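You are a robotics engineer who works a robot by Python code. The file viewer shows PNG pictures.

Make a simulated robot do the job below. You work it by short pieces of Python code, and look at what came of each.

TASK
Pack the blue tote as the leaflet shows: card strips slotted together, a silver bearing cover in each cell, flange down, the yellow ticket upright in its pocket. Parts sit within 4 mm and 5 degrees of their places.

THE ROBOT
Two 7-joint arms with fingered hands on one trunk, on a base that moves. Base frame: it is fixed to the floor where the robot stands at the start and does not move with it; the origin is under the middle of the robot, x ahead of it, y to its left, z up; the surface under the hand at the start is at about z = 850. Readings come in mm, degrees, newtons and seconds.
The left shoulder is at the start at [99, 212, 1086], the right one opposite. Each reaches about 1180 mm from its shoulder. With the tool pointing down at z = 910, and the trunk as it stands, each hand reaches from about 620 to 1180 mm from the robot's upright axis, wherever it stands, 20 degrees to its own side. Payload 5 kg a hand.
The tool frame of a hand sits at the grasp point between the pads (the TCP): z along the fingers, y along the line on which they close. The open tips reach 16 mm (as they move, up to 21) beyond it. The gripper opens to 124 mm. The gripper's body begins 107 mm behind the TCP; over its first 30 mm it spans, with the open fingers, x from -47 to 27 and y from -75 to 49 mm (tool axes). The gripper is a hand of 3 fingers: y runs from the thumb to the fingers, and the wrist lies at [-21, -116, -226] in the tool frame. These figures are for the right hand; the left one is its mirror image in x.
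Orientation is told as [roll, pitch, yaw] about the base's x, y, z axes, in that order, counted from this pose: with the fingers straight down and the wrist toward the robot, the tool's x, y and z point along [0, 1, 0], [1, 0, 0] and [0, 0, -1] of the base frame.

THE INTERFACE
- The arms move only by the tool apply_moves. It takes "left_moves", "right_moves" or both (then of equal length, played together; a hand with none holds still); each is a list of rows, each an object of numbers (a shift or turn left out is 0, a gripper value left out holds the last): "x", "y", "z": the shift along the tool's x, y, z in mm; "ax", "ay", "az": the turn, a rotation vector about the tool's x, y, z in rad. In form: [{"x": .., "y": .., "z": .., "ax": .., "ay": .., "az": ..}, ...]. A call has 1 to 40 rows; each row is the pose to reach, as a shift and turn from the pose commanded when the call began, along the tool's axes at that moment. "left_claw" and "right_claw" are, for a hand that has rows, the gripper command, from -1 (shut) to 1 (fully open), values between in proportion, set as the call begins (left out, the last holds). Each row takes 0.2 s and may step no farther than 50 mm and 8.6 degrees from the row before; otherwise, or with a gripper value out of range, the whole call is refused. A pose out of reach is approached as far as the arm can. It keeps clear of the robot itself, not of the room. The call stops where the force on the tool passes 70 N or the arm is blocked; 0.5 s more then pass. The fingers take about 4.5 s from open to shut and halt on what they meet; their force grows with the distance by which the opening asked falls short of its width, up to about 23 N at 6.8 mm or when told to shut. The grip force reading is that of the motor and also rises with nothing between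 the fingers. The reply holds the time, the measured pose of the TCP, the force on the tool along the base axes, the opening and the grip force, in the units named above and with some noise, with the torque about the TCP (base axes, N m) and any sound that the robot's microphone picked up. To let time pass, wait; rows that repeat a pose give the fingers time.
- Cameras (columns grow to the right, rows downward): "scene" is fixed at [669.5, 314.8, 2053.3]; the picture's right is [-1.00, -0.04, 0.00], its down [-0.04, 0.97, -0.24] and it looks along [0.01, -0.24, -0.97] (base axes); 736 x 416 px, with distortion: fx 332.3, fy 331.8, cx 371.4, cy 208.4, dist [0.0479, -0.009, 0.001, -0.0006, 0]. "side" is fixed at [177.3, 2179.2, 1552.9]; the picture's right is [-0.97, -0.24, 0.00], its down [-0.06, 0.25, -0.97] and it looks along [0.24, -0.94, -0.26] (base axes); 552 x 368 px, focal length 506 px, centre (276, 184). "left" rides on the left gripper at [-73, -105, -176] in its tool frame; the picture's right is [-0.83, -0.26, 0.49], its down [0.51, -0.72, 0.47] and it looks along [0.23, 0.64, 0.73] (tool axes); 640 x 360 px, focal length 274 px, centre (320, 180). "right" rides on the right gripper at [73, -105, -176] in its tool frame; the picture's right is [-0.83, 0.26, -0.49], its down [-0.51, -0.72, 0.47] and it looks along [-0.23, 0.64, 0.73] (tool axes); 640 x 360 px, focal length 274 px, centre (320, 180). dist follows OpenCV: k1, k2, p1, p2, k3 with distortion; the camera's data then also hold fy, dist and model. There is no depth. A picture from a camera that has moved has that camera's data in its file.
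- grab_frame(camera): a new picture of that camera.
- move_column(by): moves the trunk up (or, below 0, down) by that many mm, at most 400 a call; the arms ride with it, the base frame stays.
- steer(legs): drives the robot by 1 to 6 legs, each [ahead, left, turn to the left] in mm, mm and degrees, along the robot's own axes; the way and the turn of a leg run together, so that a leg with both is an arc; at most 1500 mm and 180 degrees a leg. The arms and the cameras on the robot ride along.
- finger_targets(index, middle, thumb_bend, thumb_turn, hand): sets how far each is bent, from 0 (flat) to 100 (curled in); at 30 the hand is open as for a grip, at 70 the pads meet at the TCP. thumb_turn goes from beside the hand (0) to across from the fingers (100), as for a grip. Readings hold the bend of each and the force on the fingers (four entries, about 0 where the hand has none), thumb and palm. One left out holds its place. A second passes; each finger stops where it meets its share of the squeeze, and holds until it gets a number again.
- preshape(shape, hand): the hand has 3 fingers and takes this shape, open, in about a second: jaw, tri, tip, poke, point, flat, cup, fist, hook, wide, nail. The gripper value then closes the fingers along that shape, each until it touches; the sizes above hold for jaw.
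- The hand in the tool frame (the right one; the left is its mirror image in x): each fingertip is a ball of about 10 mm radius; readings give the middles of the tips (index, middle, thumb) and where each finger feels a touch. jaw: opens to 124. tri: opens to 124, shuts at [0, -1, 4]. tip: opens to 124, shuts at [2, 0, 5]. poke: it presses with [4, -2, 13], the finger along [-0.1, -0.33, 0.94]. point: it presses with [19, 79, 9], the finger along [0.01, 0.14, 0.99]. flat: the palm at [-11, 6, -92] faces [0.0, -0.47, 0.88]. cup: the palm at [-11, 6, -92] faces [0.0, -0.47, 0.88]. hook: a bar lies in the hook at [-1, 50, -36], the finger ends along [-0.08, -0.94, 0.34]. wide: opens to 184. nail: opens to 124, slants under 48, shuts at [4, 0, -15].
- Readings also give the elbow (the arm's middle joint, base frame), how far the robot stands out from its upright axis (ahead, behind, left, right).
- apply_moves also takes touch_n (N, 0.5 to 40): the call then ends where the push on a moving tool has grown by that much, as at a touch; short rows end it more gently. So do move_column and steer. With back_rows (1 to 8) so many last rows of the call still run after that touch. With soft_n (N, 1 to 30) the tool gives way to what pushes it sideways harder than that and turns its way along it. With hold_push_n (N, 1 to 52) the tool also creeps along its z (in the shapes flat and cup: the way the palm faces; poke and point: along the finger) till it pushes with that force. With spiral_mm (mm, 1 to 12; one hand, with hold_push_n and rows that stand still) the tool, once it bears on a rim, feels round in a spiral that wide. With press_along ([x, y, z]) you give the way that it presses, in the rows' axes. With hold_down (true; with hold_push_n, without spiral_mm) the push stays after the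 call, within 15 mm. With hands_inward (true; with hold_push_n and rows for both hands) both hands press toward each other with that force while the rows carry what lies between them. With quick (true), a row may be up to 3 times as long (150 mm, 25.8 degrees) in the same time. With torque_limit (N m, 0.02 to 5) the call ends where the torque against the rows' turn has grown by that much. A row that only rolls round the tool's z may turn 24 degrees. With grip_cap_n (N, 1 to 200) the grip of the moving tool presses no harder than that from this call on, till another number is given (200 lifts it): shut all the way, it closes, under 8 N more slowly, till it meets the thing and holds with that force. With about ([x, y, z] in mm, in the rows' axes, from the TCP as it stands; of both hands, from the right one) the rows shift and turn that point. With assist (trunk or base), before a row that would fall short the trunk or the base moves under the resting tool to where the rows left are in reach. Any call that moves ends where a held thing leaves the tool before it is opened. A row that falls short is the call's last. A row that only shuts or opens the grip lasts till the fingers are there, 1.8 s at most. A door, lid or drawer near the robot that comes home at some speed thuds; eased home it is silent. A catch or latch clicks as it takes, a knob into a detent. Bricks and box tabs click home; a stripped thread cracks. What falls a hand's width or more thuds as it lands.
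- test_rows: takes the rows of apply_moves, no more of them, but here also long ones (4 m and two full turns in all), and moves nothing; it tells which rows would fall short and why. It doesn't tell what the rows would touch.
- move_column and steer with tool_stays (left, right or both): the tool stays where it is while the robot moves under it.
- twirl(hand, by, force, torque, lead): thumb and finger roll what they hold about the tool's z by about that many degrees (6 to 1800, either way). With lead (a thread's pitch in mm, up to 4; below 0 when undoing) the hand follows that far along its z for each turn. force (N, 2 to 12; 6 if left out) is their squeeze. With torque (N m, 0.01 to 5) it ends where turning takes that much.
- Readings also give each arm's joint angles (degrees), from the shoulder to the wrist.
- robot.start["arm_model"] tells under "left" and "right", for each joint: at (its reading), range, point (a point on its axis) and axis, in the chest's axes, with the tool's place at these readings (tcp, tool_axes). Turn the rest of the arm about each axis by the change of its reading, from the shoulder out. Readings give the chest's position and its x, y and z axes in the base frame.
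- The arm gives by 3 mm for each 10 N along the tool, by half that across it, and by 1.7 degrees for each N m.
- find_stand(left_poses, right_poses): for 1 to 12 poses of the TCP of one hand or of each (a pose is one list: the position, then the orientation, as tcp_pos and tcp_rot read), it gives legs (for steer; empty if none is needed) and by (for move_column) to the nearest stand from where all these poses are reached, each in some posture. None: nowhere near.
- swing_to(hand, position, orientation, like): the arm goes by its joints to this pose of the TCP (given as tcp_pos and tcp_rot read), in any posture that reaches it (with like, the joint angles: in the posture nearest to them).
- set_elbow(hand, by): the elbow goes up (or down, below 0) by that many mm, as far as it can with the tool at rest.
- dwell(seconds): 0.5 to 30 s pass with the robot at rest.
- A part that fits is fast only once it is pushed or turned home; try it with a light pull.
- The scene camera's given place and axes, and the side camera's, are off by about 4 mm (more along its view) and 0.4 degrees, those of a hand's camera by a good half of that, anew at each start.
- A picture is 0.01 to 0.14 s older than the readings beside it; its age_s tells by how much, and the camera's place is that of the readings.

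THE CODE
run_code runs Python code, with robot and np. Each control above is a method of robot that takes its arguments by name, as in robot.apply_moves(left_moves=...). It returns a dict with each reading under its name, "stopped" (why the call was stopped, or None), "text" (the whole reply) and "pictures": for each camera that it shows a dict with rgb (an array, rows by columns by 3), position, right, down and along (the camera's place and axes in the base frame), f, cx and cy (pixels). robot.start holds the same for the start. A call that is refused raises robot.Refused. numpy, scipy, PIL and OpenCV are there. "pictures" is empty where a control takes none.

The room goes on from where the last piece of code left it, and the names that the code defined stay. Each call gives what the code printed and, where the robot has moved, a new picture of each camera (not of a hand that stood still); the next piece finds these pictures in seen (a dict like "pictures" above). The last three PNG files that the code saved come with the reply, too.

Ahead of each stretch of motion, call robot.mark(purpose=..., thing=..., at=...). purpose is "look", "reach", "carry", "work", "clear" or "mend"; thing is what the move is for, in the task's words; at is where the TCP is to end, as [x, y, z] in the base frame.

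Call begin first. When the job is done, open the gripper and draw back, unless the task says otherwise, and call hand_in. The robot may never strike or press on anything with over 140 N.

Request:
begin()

```text
The code runs in /workdir/runs/start0.
time: 0.0
left_tcp_pos: [638.8, 225.9, 1058.8]
left_tcp_rot: [-0.1, 0.0, 0.0]
left_wrist_force: [-0.2, -0.6, 0.3]
left_ft_torque: [0.01, 0.01, -0.02]
left_grip_width: 124.0
left_gripper_force: 0.0
left_shape: jaw
left_bend: [30.0, 30.0, 30.0, 97.0]
left_finger forces: [0.0, 0.0, 0.0, 0.1, 0.1, 0.0]
left_fingertips: [[-9.1, 71.2, 4.0], [16.0, 70.8, 4.8], [0.4, -72.3, 1.9]]
left_joint angles: [103.5, 48.4, -31.5, 127.9, 64.2, -115.2, 54.2]
left_elbow: [417.6, 556.3, 987.2]
right_tcp_pos: [694.2, -404.5, 1154.4]
right_tcp_rot: [0.0, 0.0, 0.0]
right_wrist_force: [-0.5, -0.2, 0.2]
right_ft_torque: [0.0, 0.03, 0.0]
right_grip_width: 123.7
right_gripper_force: 0.1
right_shape: jaw
right_bend: [30.0, 30.0, 30.0, 97.0]
right_finger forces: [0.0, 0.0, 0.1, 0.0, 0.0, 0.1]
right_fingertips: [[9.0, 71.5, 4.3], [-15.7, 71.3, 5.1], [0.1, -72.0, 2.5]]
right_joint angles: [25.0, 120.7, 27.9, 107.7, 103.5, -61.6, 33.8]
right_elbow: [177.7, -611.1, 1333.9]
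trunk travel left (down, up): [-275.0, 289.0]
robot x, y, heading: [-2.1, -4.0, -0.3]
stands out: [790.0, 297.0, 652.0, 710.0]
chest position: [82.8, -0.3, 1097.4]
chest axes: [[0.8072, 0.0, -0.5902], [0.0, 1.0, 0.0], [0.5902, 0.0, 0.8072]]
at 0 s; pictures: scene, right, left, side
```

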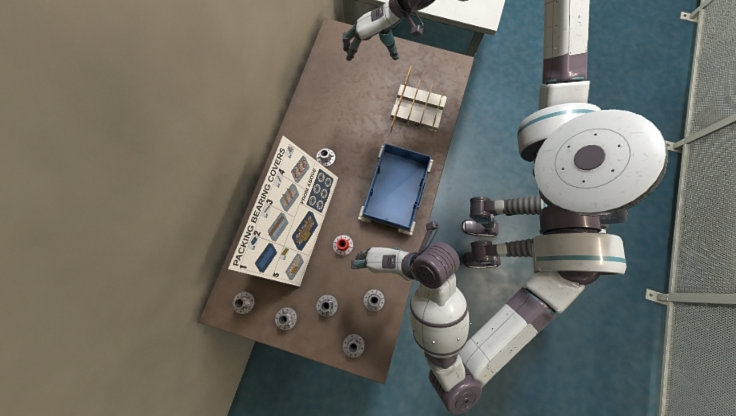

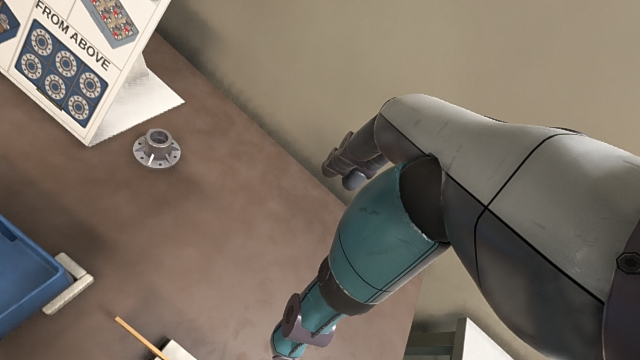

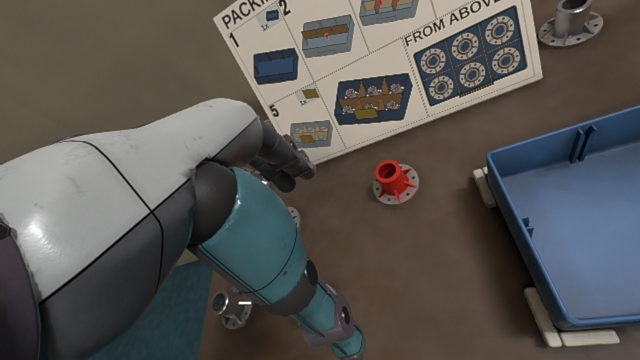

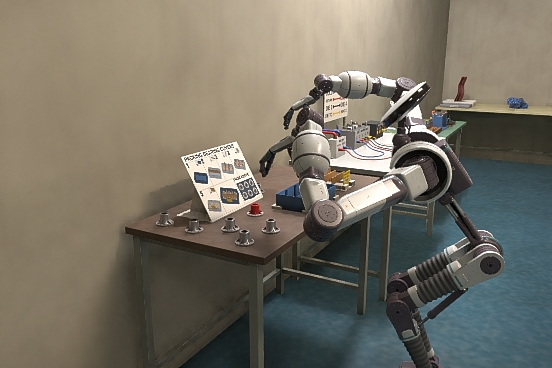

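```python
from PIL import Image
import cv2
print(robot.start.keys())
P=robot.start['pictures']
for k,v in P.items():
    print(k,{a:(b if a!='rgb' else b.shape) for a,b in v.items()})
def crop(p,box,s,name,rot=0):
    im=Image.fromarray(p['rgb'] if isinstance(p,dict) else p).crop(box)
    im=im.resize((int(im.width*s),int(im.height*s)),Image.BICUBIC)
    if rot: im=im.rotate(rot,expand=True,resample=Image.BICUBIC)
    im.save(name)
crop(P['scene'],(215,125,355,295),6,'a.png',-68)
crop(P['scene'],(345,55,465,245),6,'b.png')
crop(P['left'],(210,0,550,170),4,'c.png')
print(robot.start['arm_model'])
```

```text
dict_keys(['stopped', 'text', 'time', 'left_tcp_pos', 'left_tcp_rot', 'left_wrist_force', 'left_ft_torque', 'left_grip_width', 'left_gripper_force', 'left_shape', 'left_bend', 'left_finger forces', 'left_fingertips', 'left_joint angles', 'left_elbow', 'right_tcp_pos', 'right_tcp_rot', 'right_wrist_force', 'right_ft_torque', 'right_grip_width', 'right_gripper_force', 'right_shape', 'right_bend', 'right_finger forces', 'right_fingertips', 'right_joint angles', 'right_elbow', 'trunk travel left (down, up)', 'robot x, y, heading', 'stands out', 'chest position', 'chest axes', 'pictures', 'arm_model'])
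scene {'position': array([ 669.5,  314.8, 2053.3]), 'right': array([-0.9993, -0.0364,  0.    ]), 'down': array([-0.0353,  0.9691, -0.2442]), 'along': array([ 0.0089, -0.244 , -0.9697]), 'f': 332.3, 'cx': 371.4, 'cy': 208.4, 'fy': 331.8, 'dist': array([ 0.0479, -0.009 ,  0.001 , -0.0006,  0.    ]), 'model': 'radial', 'age_s': 0.091, 'rgb': (416, 736, 3)}
right {'position': array([ 589.5, -331.6, 1329.8]), 'right': array([ 0.2608, -0.8299,  0.4932]), 'down': array([-0.7228, -0.5066, -0.47  ]), 'along': array([ 0.6399, -0.2338, -0.732 ]), 'f': 273.6, 'cx': 320.0, 'cy': 180.0, 'age_s': 0.087, 'rgb': (360, 640, 3)}
left {'position': array([ 535.6,  152. , 1233.3]), 'right': array([-0.2608, -0.8308, -0.4916]), 'down': array([-0.7229,  0.5056, -0.4709]), 'along': array([ 0.6398,  0.2326, -0.7325]), 'f': 273.6, 'cx': 320.0, 'cy': 180.0, 'age_s': 0.062, 'rgb': (360, 640, 3)}
side {'position': array([ 177.3, 2179.2, 1552.9]), 'right': array([-0.9699, -0.2437,  0.    ]), 'down': array([-0.0624,  0.2483, -0.9667]), 'along': array([ 0.2355, -0.9375, -0.256 ]), 'f': 505.5, 'cx': 276.0, 'cy': 184.0, 'age_s': 0.067, 'rgb': (368, 552, 3)}
{'left': {'at': [103.53, 48.44, -31.55, 127.93, 64.18, -115.17, 54.17], 'range': [[-66.0, 170.0], [-23.0, 147.0], [-147.0, 147.0], [2.0, 144.0], [-164.0, 164.0], [-115.0, 115.0], [-172.0, 172.0]], 'point': [[20.0, 127.9, 0.0], [20.0, 211.7, 0.0], [112.6, 319.1, 22.3], [335.0, 557.2, 107.3], [321.5, 467.1, 221.1], [245.4, 246.8, 410.4], [298.0, 246.8, 394.5]], 'axis': [[0.0, -1.0, 0.0], [-0.234, 0.0, 0.9722], [-0.6449, -0.7483, -0.1553], [0.7424, -0.5653, -0.3594], [0.2535, 0.7337, -0.6304], [-0.2348, -0.5855, -0.7759], [-0.9571, 0.0, 0.2897]], 'slides': [False, False, False, False, False, False, False], 'tcp': [471.9, 225.4, 296.7], 'tool_axes': [[-0.0001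, 1.0, -0.0002], [0.8074, 0.0002, 0.5901], [0.5901, -0.0001, -0.8074]]}, 'right': {'at': [24.98, 120.72, 27.89, 107.67, 103.53, -61.59, 33.76], 'range': [[-66.0, 170.0], [-23.0, 147.0], [-147.0, 147.0], [2.0, 144.0], [-164.0, 164.0], [-115.0, 115.0], [-172.0, 172.0]], 'point': [[20.0, -128.0, 0.0], [20.0, -211.7, 0.0], [-11.0, -335.1, 66.5], [-60.5, -614.4, 248.0], [33.2, -572.2, 351.4], [233.6, -425.5, 520.2], [286.2, -425.5, 504.3]], 'axis': [[0.0, -1.0, 0.0], [-0.9065, 0.0, -0.4223], [-0.2157, -0.8597, 0.4631], [-0.7448, 0.4515, 0.4913], [0.6671, 0.4886, 0.5623], [0.1607, -0.8315, 0.5318], [0.9572, -0.0001, -0.2895]], 'slides': [False, False, False, False, False, False, False], 'tcp': [460.1, -404.1, 406.5], 'tool_axes': [[0.0001, 1.0, 0.0001], [0.8072, -0.0002, 0.5903], [0.5903, 0.0, -0.8072]]}}
at 0 s; pictures: a.png, b.png, c.png
```

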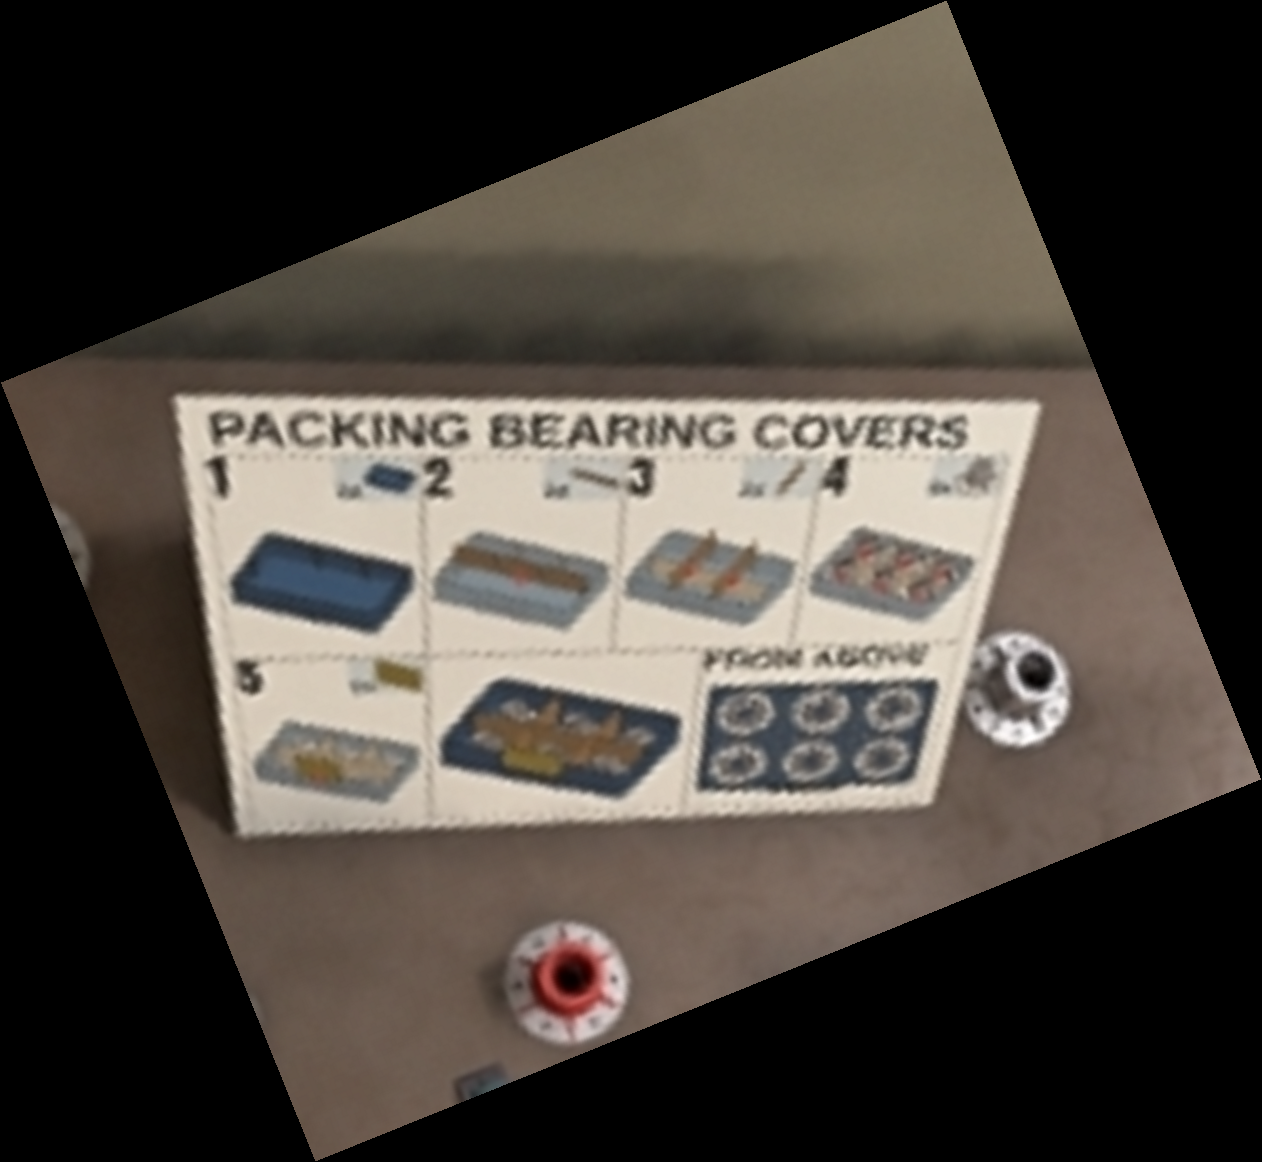

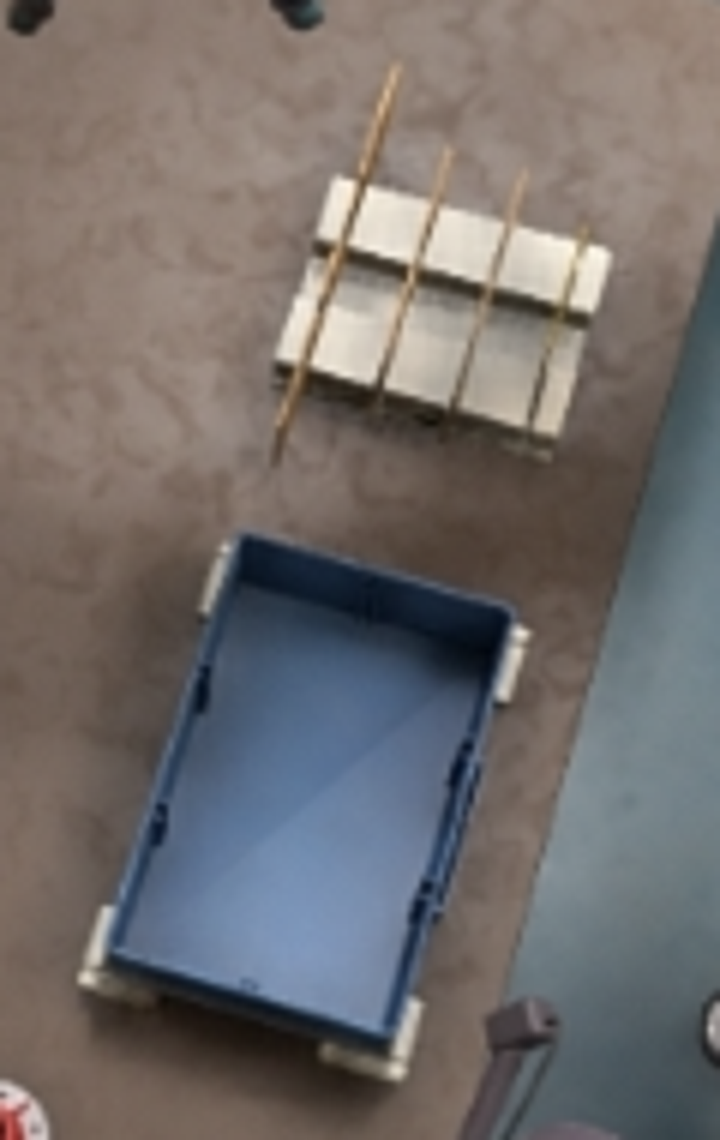

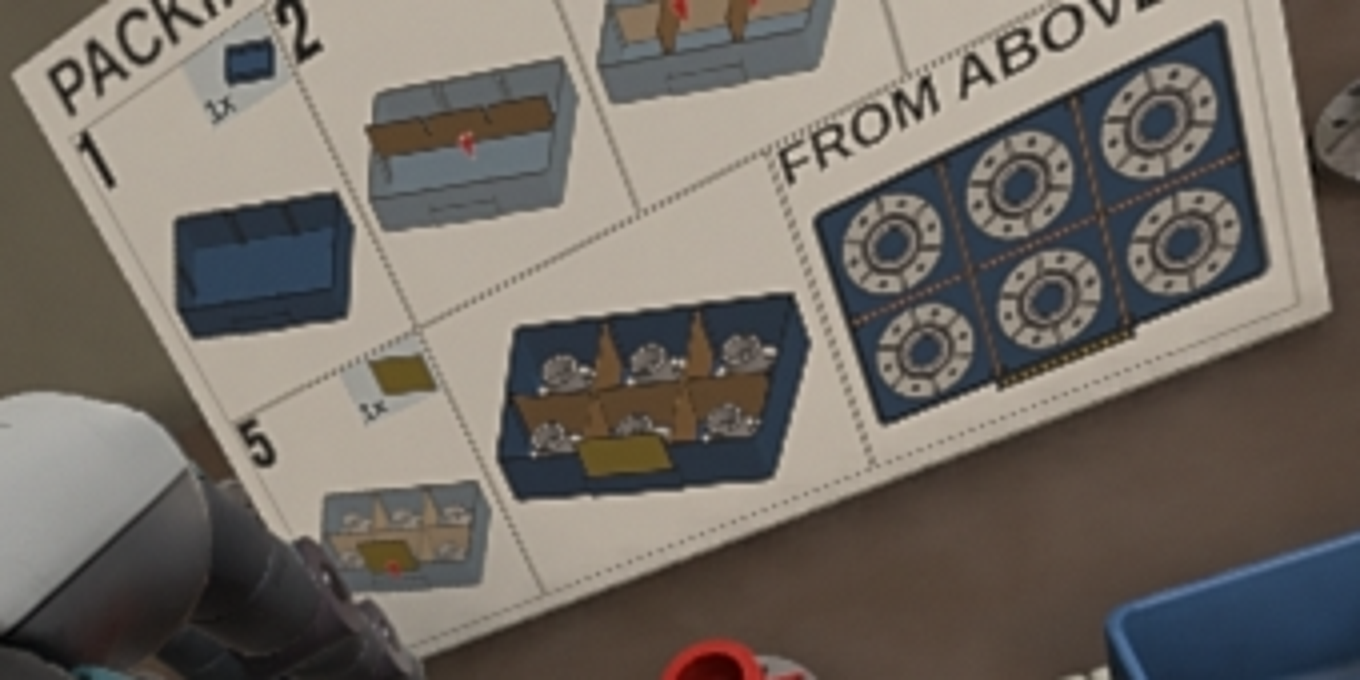

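```python
from scipy.spatial.transform import Rotation as Rot
import time
def grab(cam,n=6):
    ims=[];p=None;ps=[]
    for i in range(n):
        r=robot.grab_frame(camera=cam); p=dict(r['pictures'][cam]); ims.append(p['rgb'].astype(float)); ps.append(p)
    for k in ['position','right','down','along']:
        p[k]=np.mean([q[k] for q in ps],0)
    p['f32']=np.mean(ims,0)
    p['rgb']=np.clip(p['f32']+.5,0,255).astype(np.uint8)
    return p
def ray(p,u,v):
    K=np.array([[p['f'],0,p['cx']],[0,p.get('fy',p['f']),p['cy']],[0,0,1.]])
    if 'dist' in p:
        x,y=cv2.undistortPoints(np.array([[[u,v]]],float),K,np.array(p['dist'],float))[0,0]
    else: x,y=(u-p['cx'])/p['f'],(v-p['cy'])/p['f']
    d=x*np.array(p['right'])+y*np.array(p['down'])+np.array(p['along'])
    return np.array(p['position']),d/np.linalg.norm(d)
def onz(p,u,v,z):
    o,d=ray(p,u,v); return o+d*(z-o[2])/d[2]
def proj(p,X):
    X=np.atleast_2d(X)-p['position']
    c=np.stack([X@p['right'],X@p['down'],X@p['along']],1)
    x=c[:,0]/c[:,2];y=c[:,1]/c[:,2]
    if 'dist' in p:
        k1,k2,p1,p2,k3=p['dist'];r2=x*x+y*y;rad=1+k1*r2+k2*r2**2+k3*r2**3
        x,y=x*rad+2*p1*x*y+p2*(r2+2*x*x),y*rad+p1*(r2+2*y*y)+2*p2*x*y
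    return np.stack([p['f']*x+p['cx'],p.get('fy',p['f'])*y+p['cy']],1)
def tri(obs):
    A=np.zeros((3,3));b=np.zeros(3);rs=[ray(*o) for o in obs]
    for o,d in rs:
        M=np.eye(3)-np.outer(d,d);A+=M;b+=M@o
    X=np.linalg.solve(A,b)
    return X,[np.linalg.norm(np.cross(X-o,d)) for o,d in rs]
np.set_printoptions(precision=2,suppress=True)
t=time.time()
S0={c:grab(c,8) for c in ['scene','side','left','right']}
print(time.time()-t)
r=robot.grab_frame(camera='scene');print(r['text'])
crop(S0['side'],(260,155,370,225),10,'a.png')
crop(S0['left'],(450,80,640,360),4,'b.png')
crop(S0['right'],(0,100,240,360),4,'c.png')
```

```text
15.018396377563477
taken
at 0 s; pictures: a.png, b.png, c.png
```

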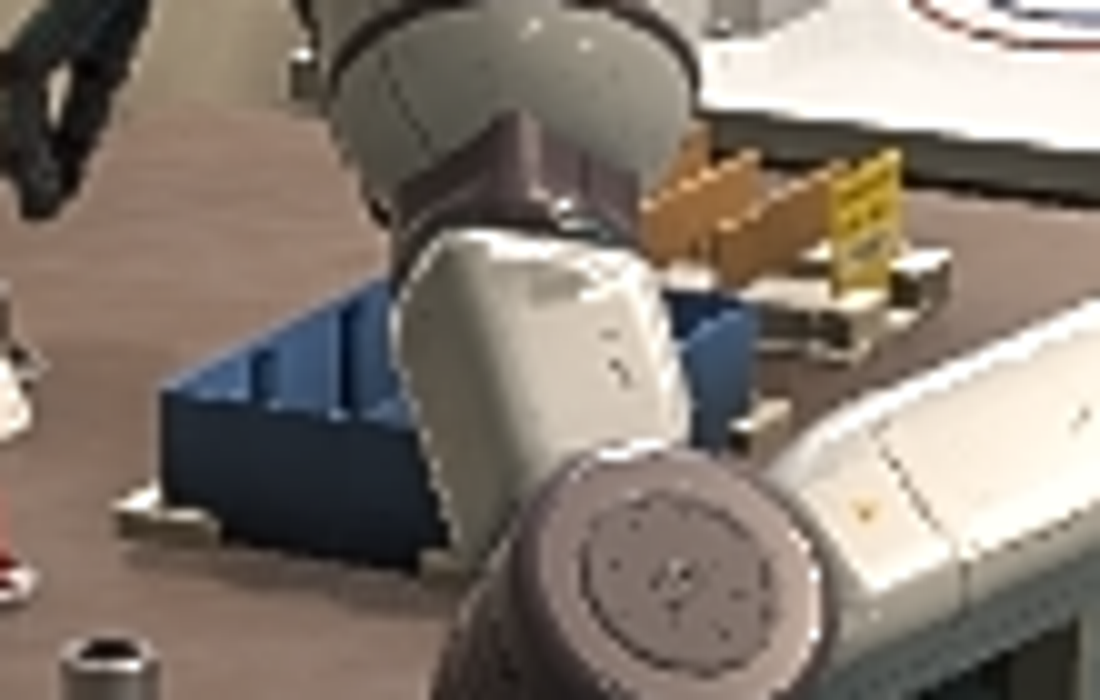

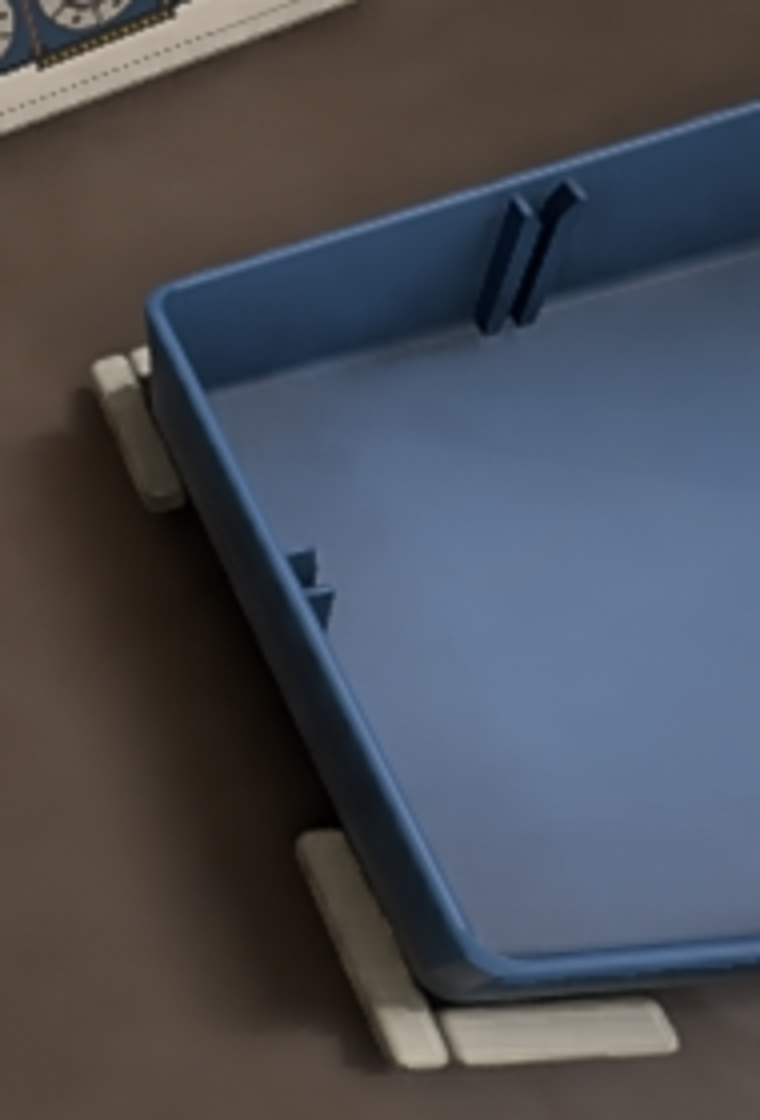

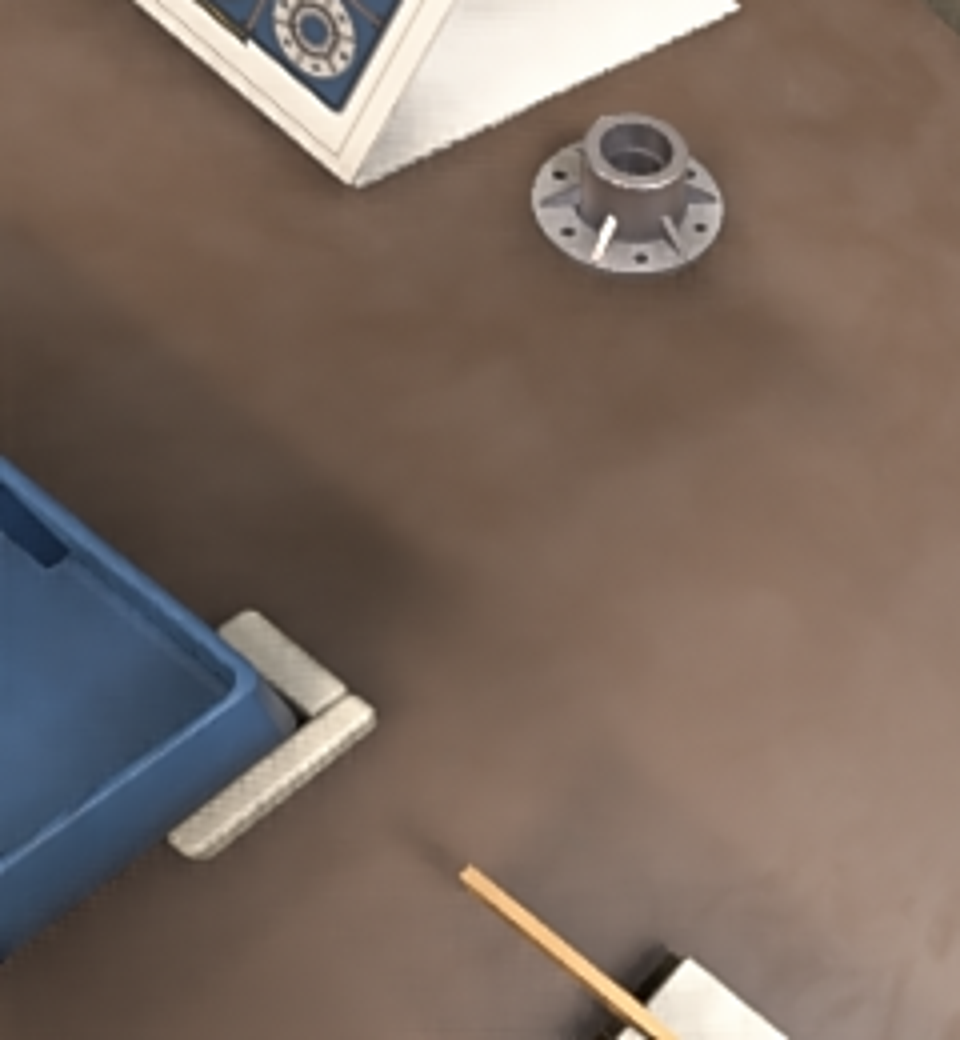

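```python
sc,sd,L0,R0=S0['scene'],S0['side'],S0['left'],S0['right']
print('far-left rim',tri([(sc,345+112/6,55+958/6),(L0,450+157/4,80+295/4),(sd,260+16.5,155+39.2)]))
print('far-left rim',tri([(sc,345+112/6,55+958/6),(L0,450+157/4,80+295/4)]))
print('near-left rim',tri([(sc,345+390/6,55+1040/6),(L0,450+487/4,80+965/4)]))
print('far-right rim',tri([(sc,345+244/6,55+537/6),(R0,245/4,100+682/4)]))
print('strip end',tri([(sc,345+279/6,55+437/6),(R0,465/4,100+871/4)]))
print('cover R top',tri([(sc,324.5,153.5),(R0,637/4,100+147/4)]))
for n,(u,v) in dict(a=(243,302),b=(286,318),c=(326,305),d=(373,300),e=(353,346),f=(326,157),red=(342,244)).items():
    print(n,onz(sc,u+.5,v+.5,855))
for u,v in [(324,19),(474,56),(385,383),(199,321)]: print(onz(sc,u,v,850))
print(onz(R0,628/4,100+205/4,855), onz(L0,571,27,855), onz(L0,396,184,855))
crop(sc,(220,225,400,370),6,'a.png')
crop(sc,(380,58,455,142),12,'b.png')
crop(sd,(140,190,300,260),8,'c.png')
```

```text
far-left rim (array([707.09,  52.  , 924.49]), [np.float64(2.4900899624872896), np.float64(2.8434908734305293), np.float64(2.1808307106947273)])
far-left rim (array([705.49,  52.26, 926.13]), [np.float64(2.387217725423111), np.float64(2.3872177254231324)])
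near-left rim (array([541.73,  90.77, 901.67]), [np.float64(1.6361636024417712), np.float64(1.6361636024417816)])
far-right rim (array([ 636.13, -215.61,  920.3 ]), [np.float64(0.00018635023565984426), np.float64(0.000186350235738221)])
strip end (array([ 615.45, -290.73,  907.03]), [np.float64(0.06782669322006403), np.float64(0.06782669322011402)])
cover R top (array([ 862.28, -180.18,  899.96]), [np.float64(0.15227789029177943), np.float64(0.1522778902919551)])
a [1107.22  362.6   855.  ]
b [955.1  410.41 855.  ]
c [822.46 364.11 855.  ]
d [661.19 342.05 855.  ]
e [722.78 491.2  855.  ]
f [ 861.09 -183.29  855.  ]
red [779.98 151.76 855.  ]
[ 914.06 -819.82  850.  ]
[ 277.11 -659.15  850.  ]
[614.69 597.42 850.  ]
[1249.16  426.22  850.  ]
[ 862.04 -178.99  855.  ] [ 866.47 -181.96  855.  ] [776.06 155.98 855.  ]
at 0 s; pictures: a.png, b.png, c.png
```

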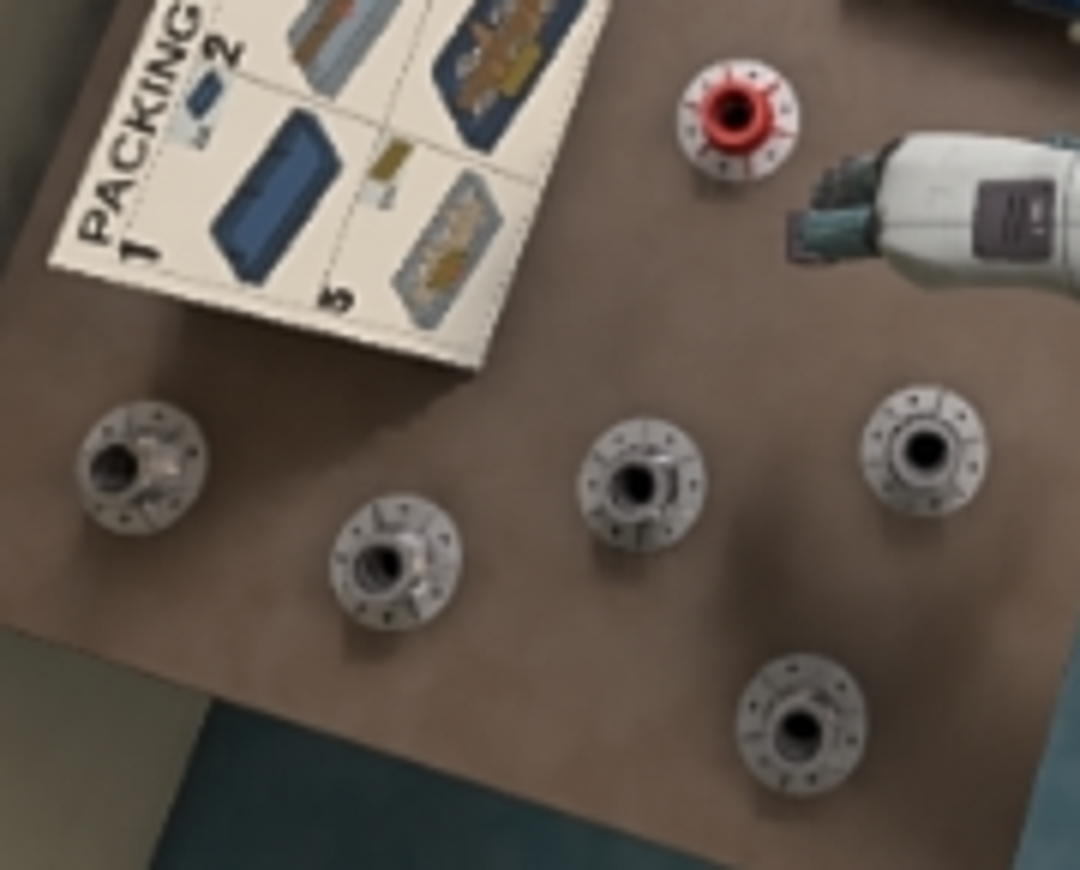

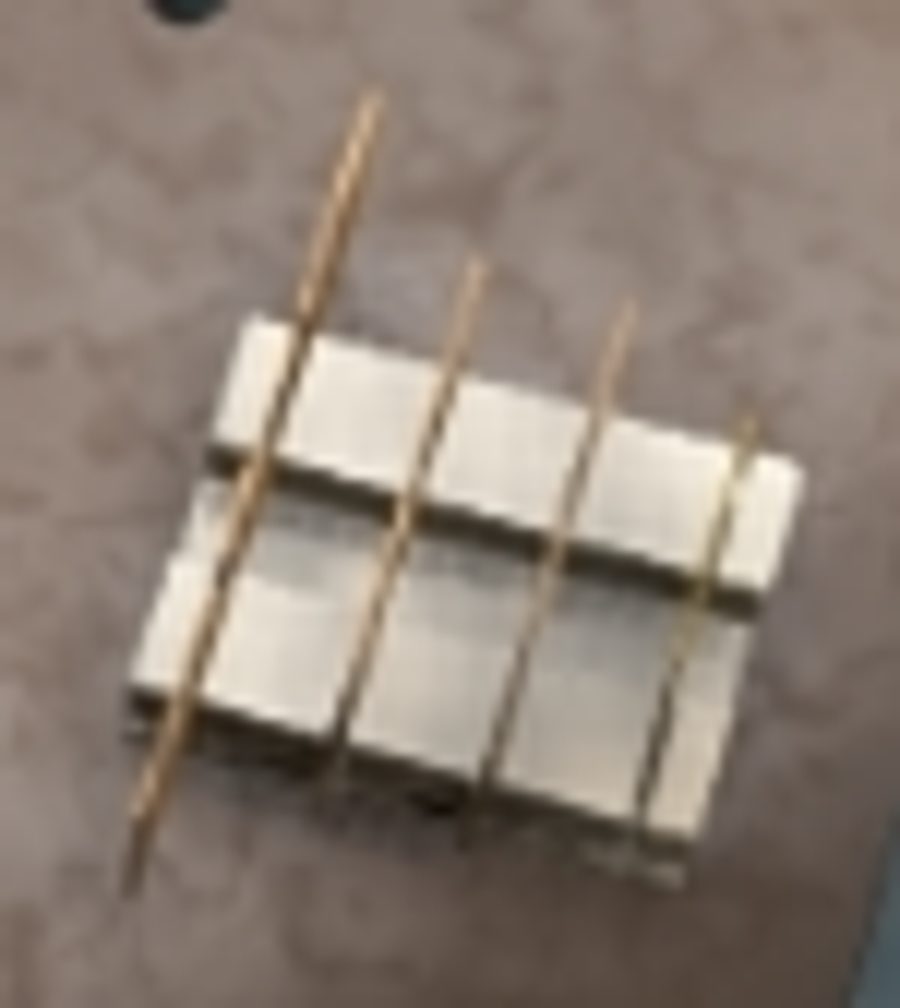

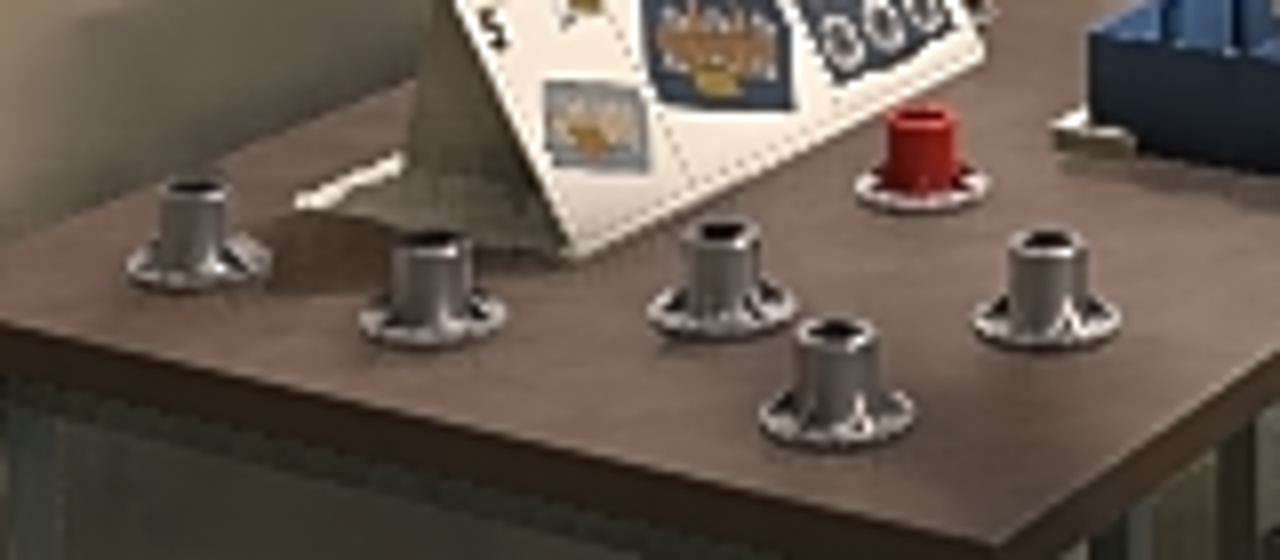

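```python
RZ0=np.array([[0,1,0],[1,0,0],[0,0,-1.]]).T
def Rof(rpy): return Rot.from_euler('xyz',rpy,degrees=True).as_matrix()@RZ0
def rpyof(R): return Rot.from_matrix(R@RZ0.T).as_euler('xyz',degrees=True)
for n,a,b,z in [('long',(375,92),(137,828),907),('c1',(479,258),(340,730),907),('c2',(627,303),(487,775),907),('t',(752,418),(678,660),930)]:
    A=onz(sc,380+a[0]/12,58+a[1]/12,z);B=onz(sc,380+b[0]/12,58+b[1]/12,z)
    print(n,A,B,(A+B)/2,np.linalg.norm(A-B),np.degrees(np.arctan2(*(B-A)[:2])))
C=[onz(sc,345+u/6,55+v/6,915) for u,v in [(243,533),(517,605),(392,1045),(108,962)]]
print(np.array(C),np.mean(C,0),[np.linalg.norm(C[i]-C[i-1]) for i in range(4)],np.degrees(np.arctan2(*(C[3]-C[0])[:2])),np.degrees(np.arctan2(*(C[2]-C[1])[:2])))
AM=robot.start['arm_model']
def fk(h,q,full=False):
    m=AM[h];R=np.eye(3);t=np.zeros(3);pts=[]
    for i in range(7):
        ax=np.array(m['axis'][i]);p=np.array(m['point'][i]);pts.append(R@p+t)
        Ri=Rot.from_rotvec(ax/np.linalg.norm(ax)*np.radians(q[i]-m['at'][i])).as_matrix()
        t=R@(p-Ri@p)+t;R=R@Ri
    out=(R@np.array(m['tcp'])+t,R@np.array(m['tool_axes']).T)
    return out+(pts,) if full else out
st=robot.start
CH=np.array(st['chest position']);CA=np.array(st['chest axes']).T
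for h in ['left','right']:
    p,R=fk(h,st[h+'_joint angles']);print(CH+CA@p,rpyof(CA@R))
print(robot.find_stand(right_poses=[[583,-420,900,0,0,-15],[583,-420,1000,0,0,-15],[582,-57,900,0,0,-15],[582,-57,1000,0,0,-15],[490,-395,900,0,0,-15],[570,-100,900,0,0,75],[593,-14,900,0,0,75],[593,-14,1000,0,0,75],[862,-180,890,0,0,-15],[440,-385,920,0,0,-15],[490,-33,930,0,0,-15],[490,-33,1000,0,0,-15]]))
print(robot.find_stand(left_poses=[[1107,362,890,0,0,-15],[955,410,890,0,0,-60],[661,342,890,0,0,-60],[562,40,890,0,0,-60],[540,-45,890,0,0,-60],[517,-130,890,0,0,-60],[562,40,1000,0,0,-60],[517,-130,1000,0,0,-60]]))
```

```text
long [ 543.64 -562.13  907.  ] [ 615.9 -294.2  907. ] [ 579.77 -428.17  907.  ] 277.5074334286544 15.094515695959268
c1 [ 509.14 -501.39  907.  ] [ 552.4  -330.45  907.  ] [ 530.77 -415.92  907.  ] 176.32386418534773 14.201631112806064
c2 [ 461.07 -486.32  907.  ] [ 505.85 -316.34  907.  ] [ 483.46 -401.33  907.  ] 175.7855009999014 14.759470208036337
t [ 426.02 -430.37  930.  ] [ 449.91 -345.    930.  ] [ 437.96 -387.69  930.  ] 88.64867872848788 15.63149674824166
[[ 636.66 -220.74  915.  ]
 [ 467.91 -178.85  915.  ]
 [ 542.03   97.91  915.  ]
 [ 708.52   54.59  915.  ]] [588.78 -61.77 915.  ] [np.float64(284.559511588015), np.float64(173.87536441238606), np.float64(286.5159289253363), np.float64(172.0403378208099)] 14.627547915009293 14.992020837077837
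[ 638.87  224.99 1058.38] [-0.07  0.05  0.03]
[ 693.98 -404.32 1154.06] [ 0.01 -0.03 -0.02]
{'stopped': None, 'text': 'legs: []\nby: -200.0', 'legs': [], 'by': -200.0, 'pictures': {}}
{'stopped': None, 'text': 'legs: [[150.0, 225.0, 0.0]]\nby: 0.0', 'legs': [[150.0, 225.0, 0.0]], 'by': 0.0, 'pictures': {}}
at 0 s; pictures: scene, side
```

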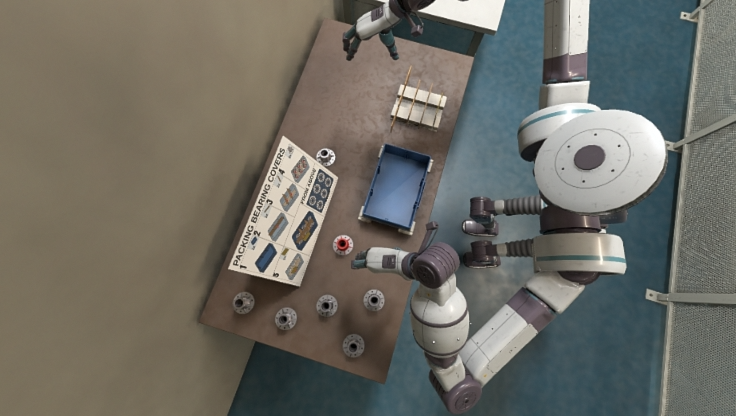

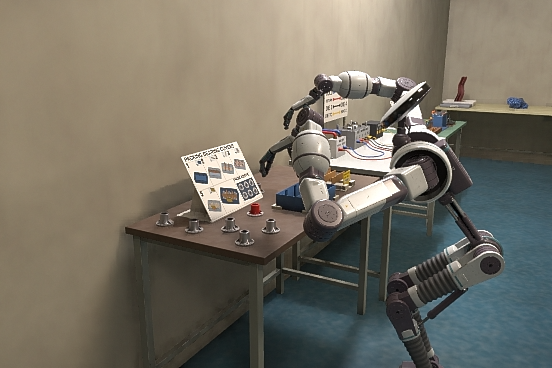

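```python
from scipy.optimize import least_squares
def rodr(a,t):
    K=np.array([[0,-a[2],a[1]],[a[2],0,-a[0]],[-a[1],a[0],0]]);return np.eye(3)+np.sin(t)*K+(1-np.cos(t))*K@K
MM={h:dict(ax=np.array(AM[h]['axis'])/np.linalg.norm(AM[h]['axis'],axis=1)[:,None],pt=np.array(AM[h]['point']),at=np.array(AM[h]['at']),rg=np.array(AM[h]['range']),tcp=np.array(AM[h]['tcp']),ta=Rot.from_matrix(np.array(AM[h]['tool_axes']).T).as_matrix()) for h in AM}
def fkj(h,q):
    m=MM[h];R=np.eye(3);t=np.zeros(3);pts=[];axs=[]
    for i in range(7):
        p=m['pt'][i];pts.append(R@p+t);axs.append(R@m['ax'][i])
        Ri=rodr(m['ax'][i],np.radians(q[i]-m['at'][i]));t=R@(p-Ri@p)+t;R=R@Ri
    P=R@m['tcp']+t;pts=np.array(pts);axs=np.array(axs)
    J=np.vstack([np.cross(axs,P-pts).T,axs.T*300])
    return P,R@m['ta'],J,pts
def ik(h,p,R,q0,ch,ca,it=60):
    m=MM[h];pc=ca.T@(np.array(p)-ch);Rc=ca.T@R;q=np.array(q0,float);lo,hi=m['rg'].T
    for k in range(it):
        P,Rr,J,pts=fkj(h,q)
        e=np.r_[pc-P,300*cv2.Rodrigues(Rc@Rr.T)[0].ravel()]
        n=np.linalg.norm(e)
        if n>100:e*=100/n
        Jp=J.T@np.linalg.inv(J@J.T+100*np.eye(6))
        g=np.exp(-(q-lo)/12)-np.exp(-(hi-q)/12)
        dq=np.degrees(Jp@e)+((np.eye(7)-Jp@J)@g*12 if k<it-8 else 0)
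        q=np.clip(q+dq,lo,hi)
    return q,n,np.min(np.minimum(q-lo,hi-q)),ch+ca@pts[3]
def chest(x,y,hd,dz=0):
    Rz=Rot.from_euler('z',hd,degrees=True).as_matrix()
    return Rz@CH+[x,y,dz],Rz@CA
RP=[('long',[580,-428,895],-15),('longU',[580,-428,990],-15),('tote',[588,-62,895],-15),('toteU',[588,-62,990],-15),('c2',[483,-401,895],-15),('x1',[576,-106,895],75),('x2',[600,-18,895],75),('x2U',[600,-18,990],75),('tk',[438,-388,915],-15),('pk',[500,-38,920],-15),('pkU',[500,-38,1000],-15),('f',[862,-180,890],30),('cellf',[607,-160,890],30)]
for stand in [(0,0,0,0),(-150,0,0,0),(-200,0,-15,0),(-250,50,-15,0),(-150,50,-15,0)]:
    ch,ca=chest(*stand);print(stand);q=st['right_joint angles']
    for n,p,yw in RP:
        q,e,mg,el=ik('right',p,Rof([0,0,yw]),q,ch,ca);print('  ',n,q.round(),round(e,1),round(mg),el.round())
```

```text
(0, 0, 0, 0)
   long [ 58.  98. -20. 135.  63. -68.  65.] 0.0 9 [ 112. -688. 1146.]
   longU [ 53. 100.  -2. 132.  75. -74.  60.] 0.0 12 [ 110. -683. 1174.]
   tote [-32. 141.  73. 137.  65. -90. 114.] 0.0 6 [ 469. -483. 1226.]
   toteU [-21. 141.  76. 134.  78. -89. 109.] 0.0 6 [ 433. -487. 1292.]
   c2 [-17.  77.  64. 144.  62. -84.  61.] 41.7 0 [  46. -685. 1026.]
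   x1 [-26. 122.  62. 128. 108. -42. -14.] 0.0 16 [ 352. -602. 1203.]
   x2 [-33. 133.  70. 124. 101. -42.  -3.] 0.0 14 [ 430. -541. 1199.]
   x2U [-28. 132.  77. 121. 111. -50.  -5.] 0.0 15 [ 416. -542. 1229.]
   tk [-18.  72.  72. 144.  67. -88.  60.] 94.2 0 [  11. -677. 1009.]
   pk [-27. 147.  77. 144.  74. -94. 126.] 15.1 0 [ 478. -445. 1265.]
   pkU [-16. 145.  79. 142.  86. -91. 120.] 0.0 2 [ 429. -456. 1334.]
   f [-36. 133.  68.  95.  89. -45.  21.] 0.0 14 [ 437. -539. 1181.]
   cellf [-23. 117.  60. 135.  70. -52.  50.] 0.0 9 [ 319. -624. 1196.]
(-150, 0, 0, 0)
   long [  0. 114.  29. 115.  68. -54.  67.] 0.0 29 [  98. -642. 1237.]
   longU [  4. 113.  37. 113.  77. -63.  59.] 0.0 31 [  83. -645. 1244.]
   tote [-37. 143.  75. 116.  62. -83.  98.] 0.0 4 [ 339. -470. 1191.]
   toteU [-30. 143.  78. 114.  71. -86.  93.] 0.0 4 [ 322. -469. 1243.]
   c2 [-20.  97.  59. 130.  61. -73.  66.] 0.0 14 [  32. -683. 1120.]
   x1 [-35. 131.  69. 105. 118. -48. -30.] 0.0 16 [ 275. -551. 1183.]
   x2 [-40. 140.  76. 100. 113. -48. -22.] 0.0 7 [ 330. -491. 1169.]
   x2U [-36. 141.  81.  98. 117. -56. -22.] 0.0 6 [ 323. -488. 1202.]
   tk [-11.  93.  55. 136.  63. -78.  67.] 0.0 8 [   5. -688. 1109.]
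   pk [-33. 144.  76. 127.  67. -89. 107.] 0.0 3 [ 335. -462. 1223.]
   pkU [-25. 144.  78. 125.  76. -89. 103.] 0.0 3 [ 311. -463. 1276.]
   f [-46. 147.  78.  62. 100. -50.  -1.] 10.7 0 [ 366. -443. 1136.]
   cellf [-31. 127.  65. 113.  79. -47.  36.] 0.0 20 [ 243. -575. 1193.]
(-200, 0, -15, 0)
   long [-33. 134.  66.  99.  70. -57.  61.] 0.0 13 [  81. -630. 1197.]
   longU [-30. 133.  72.  97.  77. -65.  55.] 0.0 14 [  73. -629. 1219.]
   tote [-45. 147.  84. 103.  60. -82.  89.] 209.0 0 [ 183. -561. 1148.]
   toteU [-37. 147.  85. 101.  69. -84.  86.] 206.6 0 [ 171. -557. 1205.]
   c2 [-31. 126.  66. 116.  65. -63.  69.] 0.0 21 [  22. -662. 1191.]
   x1 [-47. 147.  84.  86. 117. -56. -36.] 101.8 0 [ 185. -561. 1132.]
   x2 [-47. 147.  84.  84. 115. -54. -30.] 211.6 0 [ 185. -561. 1133.]
   x2U [-41. 147.  87.  82. 119. -59. -30.] 215.0 0 [ 178. -559. 1177.]
   tk [-23. 124.  61. 123.  67. -64.  73.] 0.0 21 [  -8. -666. 1218.]
   pk [-41. 147.  84. 114.  63. -88.  98.] 179.7 0 [ 178. -559. 1175.]
   pkU [-33. 147.  86. 112.  72. -87.  95.] 175.3 0 [ 162. -555. 1231.]
   f [-49. 147.  82.  51. 102. -50.  -6.] 388.8 0 [ 186. -562. 1119.]
   cellf [-45. 147.  82.  95.  83. -51.  24.] 38.8 0 [ 183. -561. 1145.]
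(-250, 50, -15, 0)
   long [-36. 136.  67.  88.  75. -54.  51.] 0.0 11 [  51. -571. 1184.]
   longU [-33. 136.  74.  86.  79. -62.  46.] 0.0 11 [  46. -568. 1207.]
   tote [-46. 147.  83.  96.  61. -78.  81.] 193.6 0 [ 134. -511. 1143.]
   toteU [-39. 147.  85.  94.  68. -80.  77.] 194.4 0 [ 124. -508. 1194.]
   c2 [-33. 127.  66. 106.  68. -59.  61.] 0.0 20 [ -16. -608. 1186.]
   x1 [-48. 147.  84.  76. 122. -60. -46.] 122.6 0 [ 135. -511. 1128.]
   x2 [-48. 147.  84.  75. 120. -57. -40.] 225.4 0 [ 135. -511. 1128.]
   x2U [-42. 147.  86.  73. 123. -63. -39.] 230.4 0 [ 129. -510. 1169.]
   tk [-25. 125.  60. 113.  69. -59.  64.] 0.0 22 [ -48. -613. 1214.]
   pk [-43. 147.  84. 108.  62. -84.  89.] 147.8 0 [ 130. -510. 1165.]
   pkU [-36. 147.  86. 106.  70. -84.  86.] 147.6 0 [ 117. -507. 1216.]
   f [-50. 147.  81.  40. 109. -52. -16.] 454.3 0 [ 136. -512. 1112.]
   cellf [-46. 147.  82.  85.  90. -50.  13.] 50.9 0 [ 134. -511. 1139.]
(-150, 50, -15, 0)
   long [-25. 127.  56. 105.  72. -53.  60.] 0.0 20 [  72. -604. 1219.]
   longU [-23. 126.  65. 102.  79. -61.  52.] 0.0 21 [  61. -605. 1231.]
   tote [-45. 147.  84. 110.  60. -83.  89.] 110.2 0 [ 233. -511. 1149.]
   toteU [-36. 147.  86. 108.  69. -84.  85.] 109.7 0 [ 219. -507. 1210.]
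   c2 [-27. 117.  63. 120.  65. -62.  64.] 0.0 24 [   2. -638. 1179.]
   x1 [-44. 147.  80.  94. 120. -54. -38.] 0.0 0 [ 232. -511. 1152.]
   x2 [-47. 147.  84.  91. 114. -54. -30.] 110.0 0 [ 235. -511. 1135.]
   x2U [-40. 147.  87.  89. 119. -59. -29.] 114.8 0 [ 227. -509. 1181.]
   tk [-19. 114.  57. 127.  67. -64.  67.] 0.0 17 [ -32. -641. 1197.]
   pk [-41. 147.  85. 122.  63. -88.  98.] 90.5 0 [ 227. -509. 1180.]
   pkU [-32. 147.  86. 119.  73. -88.  95.] 87.2 0 [ 209. -504. 1240.]
   f [-48. 147.  82.  56. 103. -51.  -8.] 281.0 0 [ 236. -512. 1121.]
   cellf [-41. 142.  76. 103.  84. -48.  25.] 0.0 5 [ 198. -539. 1168.]
at 0 s; pictures: none, as the robot has not moved
```

```python
rng=np.random.default_rng(0)
def allik(h,p,R,ch,ca,n=14):
    out=[];lo,hi=MM[h]['rg'].T
    for i in range(n):
        q,e,mg,el=ik(h,p,R,rng.uniform(lo,hi),ch,ca,90)
        if e<1 and not any(np.abs(q-o[0]).max()<35 for o in out): out.append((q,mg,el))
    return sorted(out,key=lambda o:-o[1])
ch,ca=chest(-150,0,0)
for n,p,yw in [RP[i] for i in (0,2,4,6,8,9,11)]:
    print(n)
    for q,mg,el in allik('right',p,Rof([0,0,yw]),ch,ca,25): print('   ',q.round(),round(mg),el.round())
```

```text
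long
    [  88.   70.  -40.  115. -125.   84. -129.] 29 [ 110. -654.  993.]
    [ 124.   76.  -83.  115. -119.   73. -123.] 29 [  98. -668. 1084.]
    [  -3.  112.   33.  115. -112.   56. -114.] 29 [  97. -648. 1222.]
    [126.  76. -86. 115.  61. -73.  58.] 29 [  98. -668. 1089.]
    [ -2. 113.  31. 115.  68. -55.  67.] 29 [  97. -646. 1227.]
    [ 79.  66. -28. 115.  52. -89.  47.] 26 [ 118. -641.  952.]
    [ 93. -19.  47. 115. 144. 106. 134.] 4 [350. -81. 857.]
tote
    [ 137.   38.  -99.  116. -120.   87.  -84.] 28 [ 343. -475. 1158.]
    [135.  38. -96. 116.  59. -89.  95.] 26 [ 344. -477. 1146.]
    [-38. 143.  75. 116.  62. -83.  98.] 4 [ 340. -470. 1190.]
    [ -37.  143.   75.  116. -117.   83.  -82.] 4 [ 339. -470. 1193.]
c2
    [  86.   81.  -42.  130. -121.   82. -119.] 14 [  39. -681. 1044.]
    [ 125.   84.  -84.  130. -120.   76. -116.] 14 [  34. -684. 1088.]
    [  -9.   98.   47.  130. -118.   71. -113.] 14 [  31. -682. 1134.]
    [122.  84. -81. 130.  60. -77.  64.] 14 [  35. -684. 1086.]
    [ 72.  78. -26. 130.  57. -86.  58.] 14 [  45. -676. 1009.]
    [  89.  -21.   45.  130.  -37. -115.  -51.] 0 [325. -61. 829.]
x2
    [108.  36. -60. 100.  88. -75. -17.] 40 [ 338. -468.  973.]
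    [135.  40. -97. 100. -72.  52. 159.] 13 [ 333. -495. 1139.]
    [  96.   28.  -43.  100. -102.   88.  162.] 10 [ 337. -419.  893.]
    [-40. 140.  76. 100. 113. -48. -22.] 7 [ 331. -491. 1169.]
    [-33. 142.  66. 100. -60.  42. 154.] 5 [ 327. -479. 1211.]
tk
    [ 111.   87.  -65.  136. -117.   81. -115.] 8 [   8. -688. 1084.]
    [  24.   99.   16.  136. -115.   72. -110.] 8 [  -0. -683. 1159.]
    [ -22.   93.   66.  136. -117.   78. -114.] 8 [   6. -688. 1104.]
    [125.  87. -80. 136.  63. -80.  66.] 8 [   8. -688. 1090.]
    [ 29. 103.  10. 136.  65. -68.  72.] 8 [  -3. -678. 1190.]
    [-21.  93.  65. 136.  63. -78.  66.] 8 [   6. -688. 1104.]
pk
    [ 143.   36.  -99.  127. -115.   92.  -74.] 17 [ 340. -467. 1195.]
    [143.  36. -99. 127.  65. -93. 106.] 17 [ 340. -467. 1194.]
    [-33. 144.  76. 127.  67. -89. 107.] 3 [ 335. -462. 1222.]
    [ -33.  144.   76.  127. -113.   89.  -73.] 3 [ 334. -462. 1224.]
f
    [116.  31. -66.  62.  75. -66.  -2.] 49 [ 373. -428. 1028.]
    [ 134.   32. -102.   62.  101.  -49.   -2.] 36 [ 369. -438. 1137.]
    [ 100.   13.  -17.   62. -143.   87.  163.] 9 [ 384. -308.  908.]
    [ 149.   25. -135.   62.  -46.   35.  168.] 4 [ 368. -394. 1233.]
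    [146. -21. 128.  62.  96.  59. 104.] 2 [ 386.  -67. 1220.]
    [112. -22.  56.  62. 148.  89. 123.] 1 [395. -60. 994.]
at 0 s; pictures: none, as the robot has not moved
```

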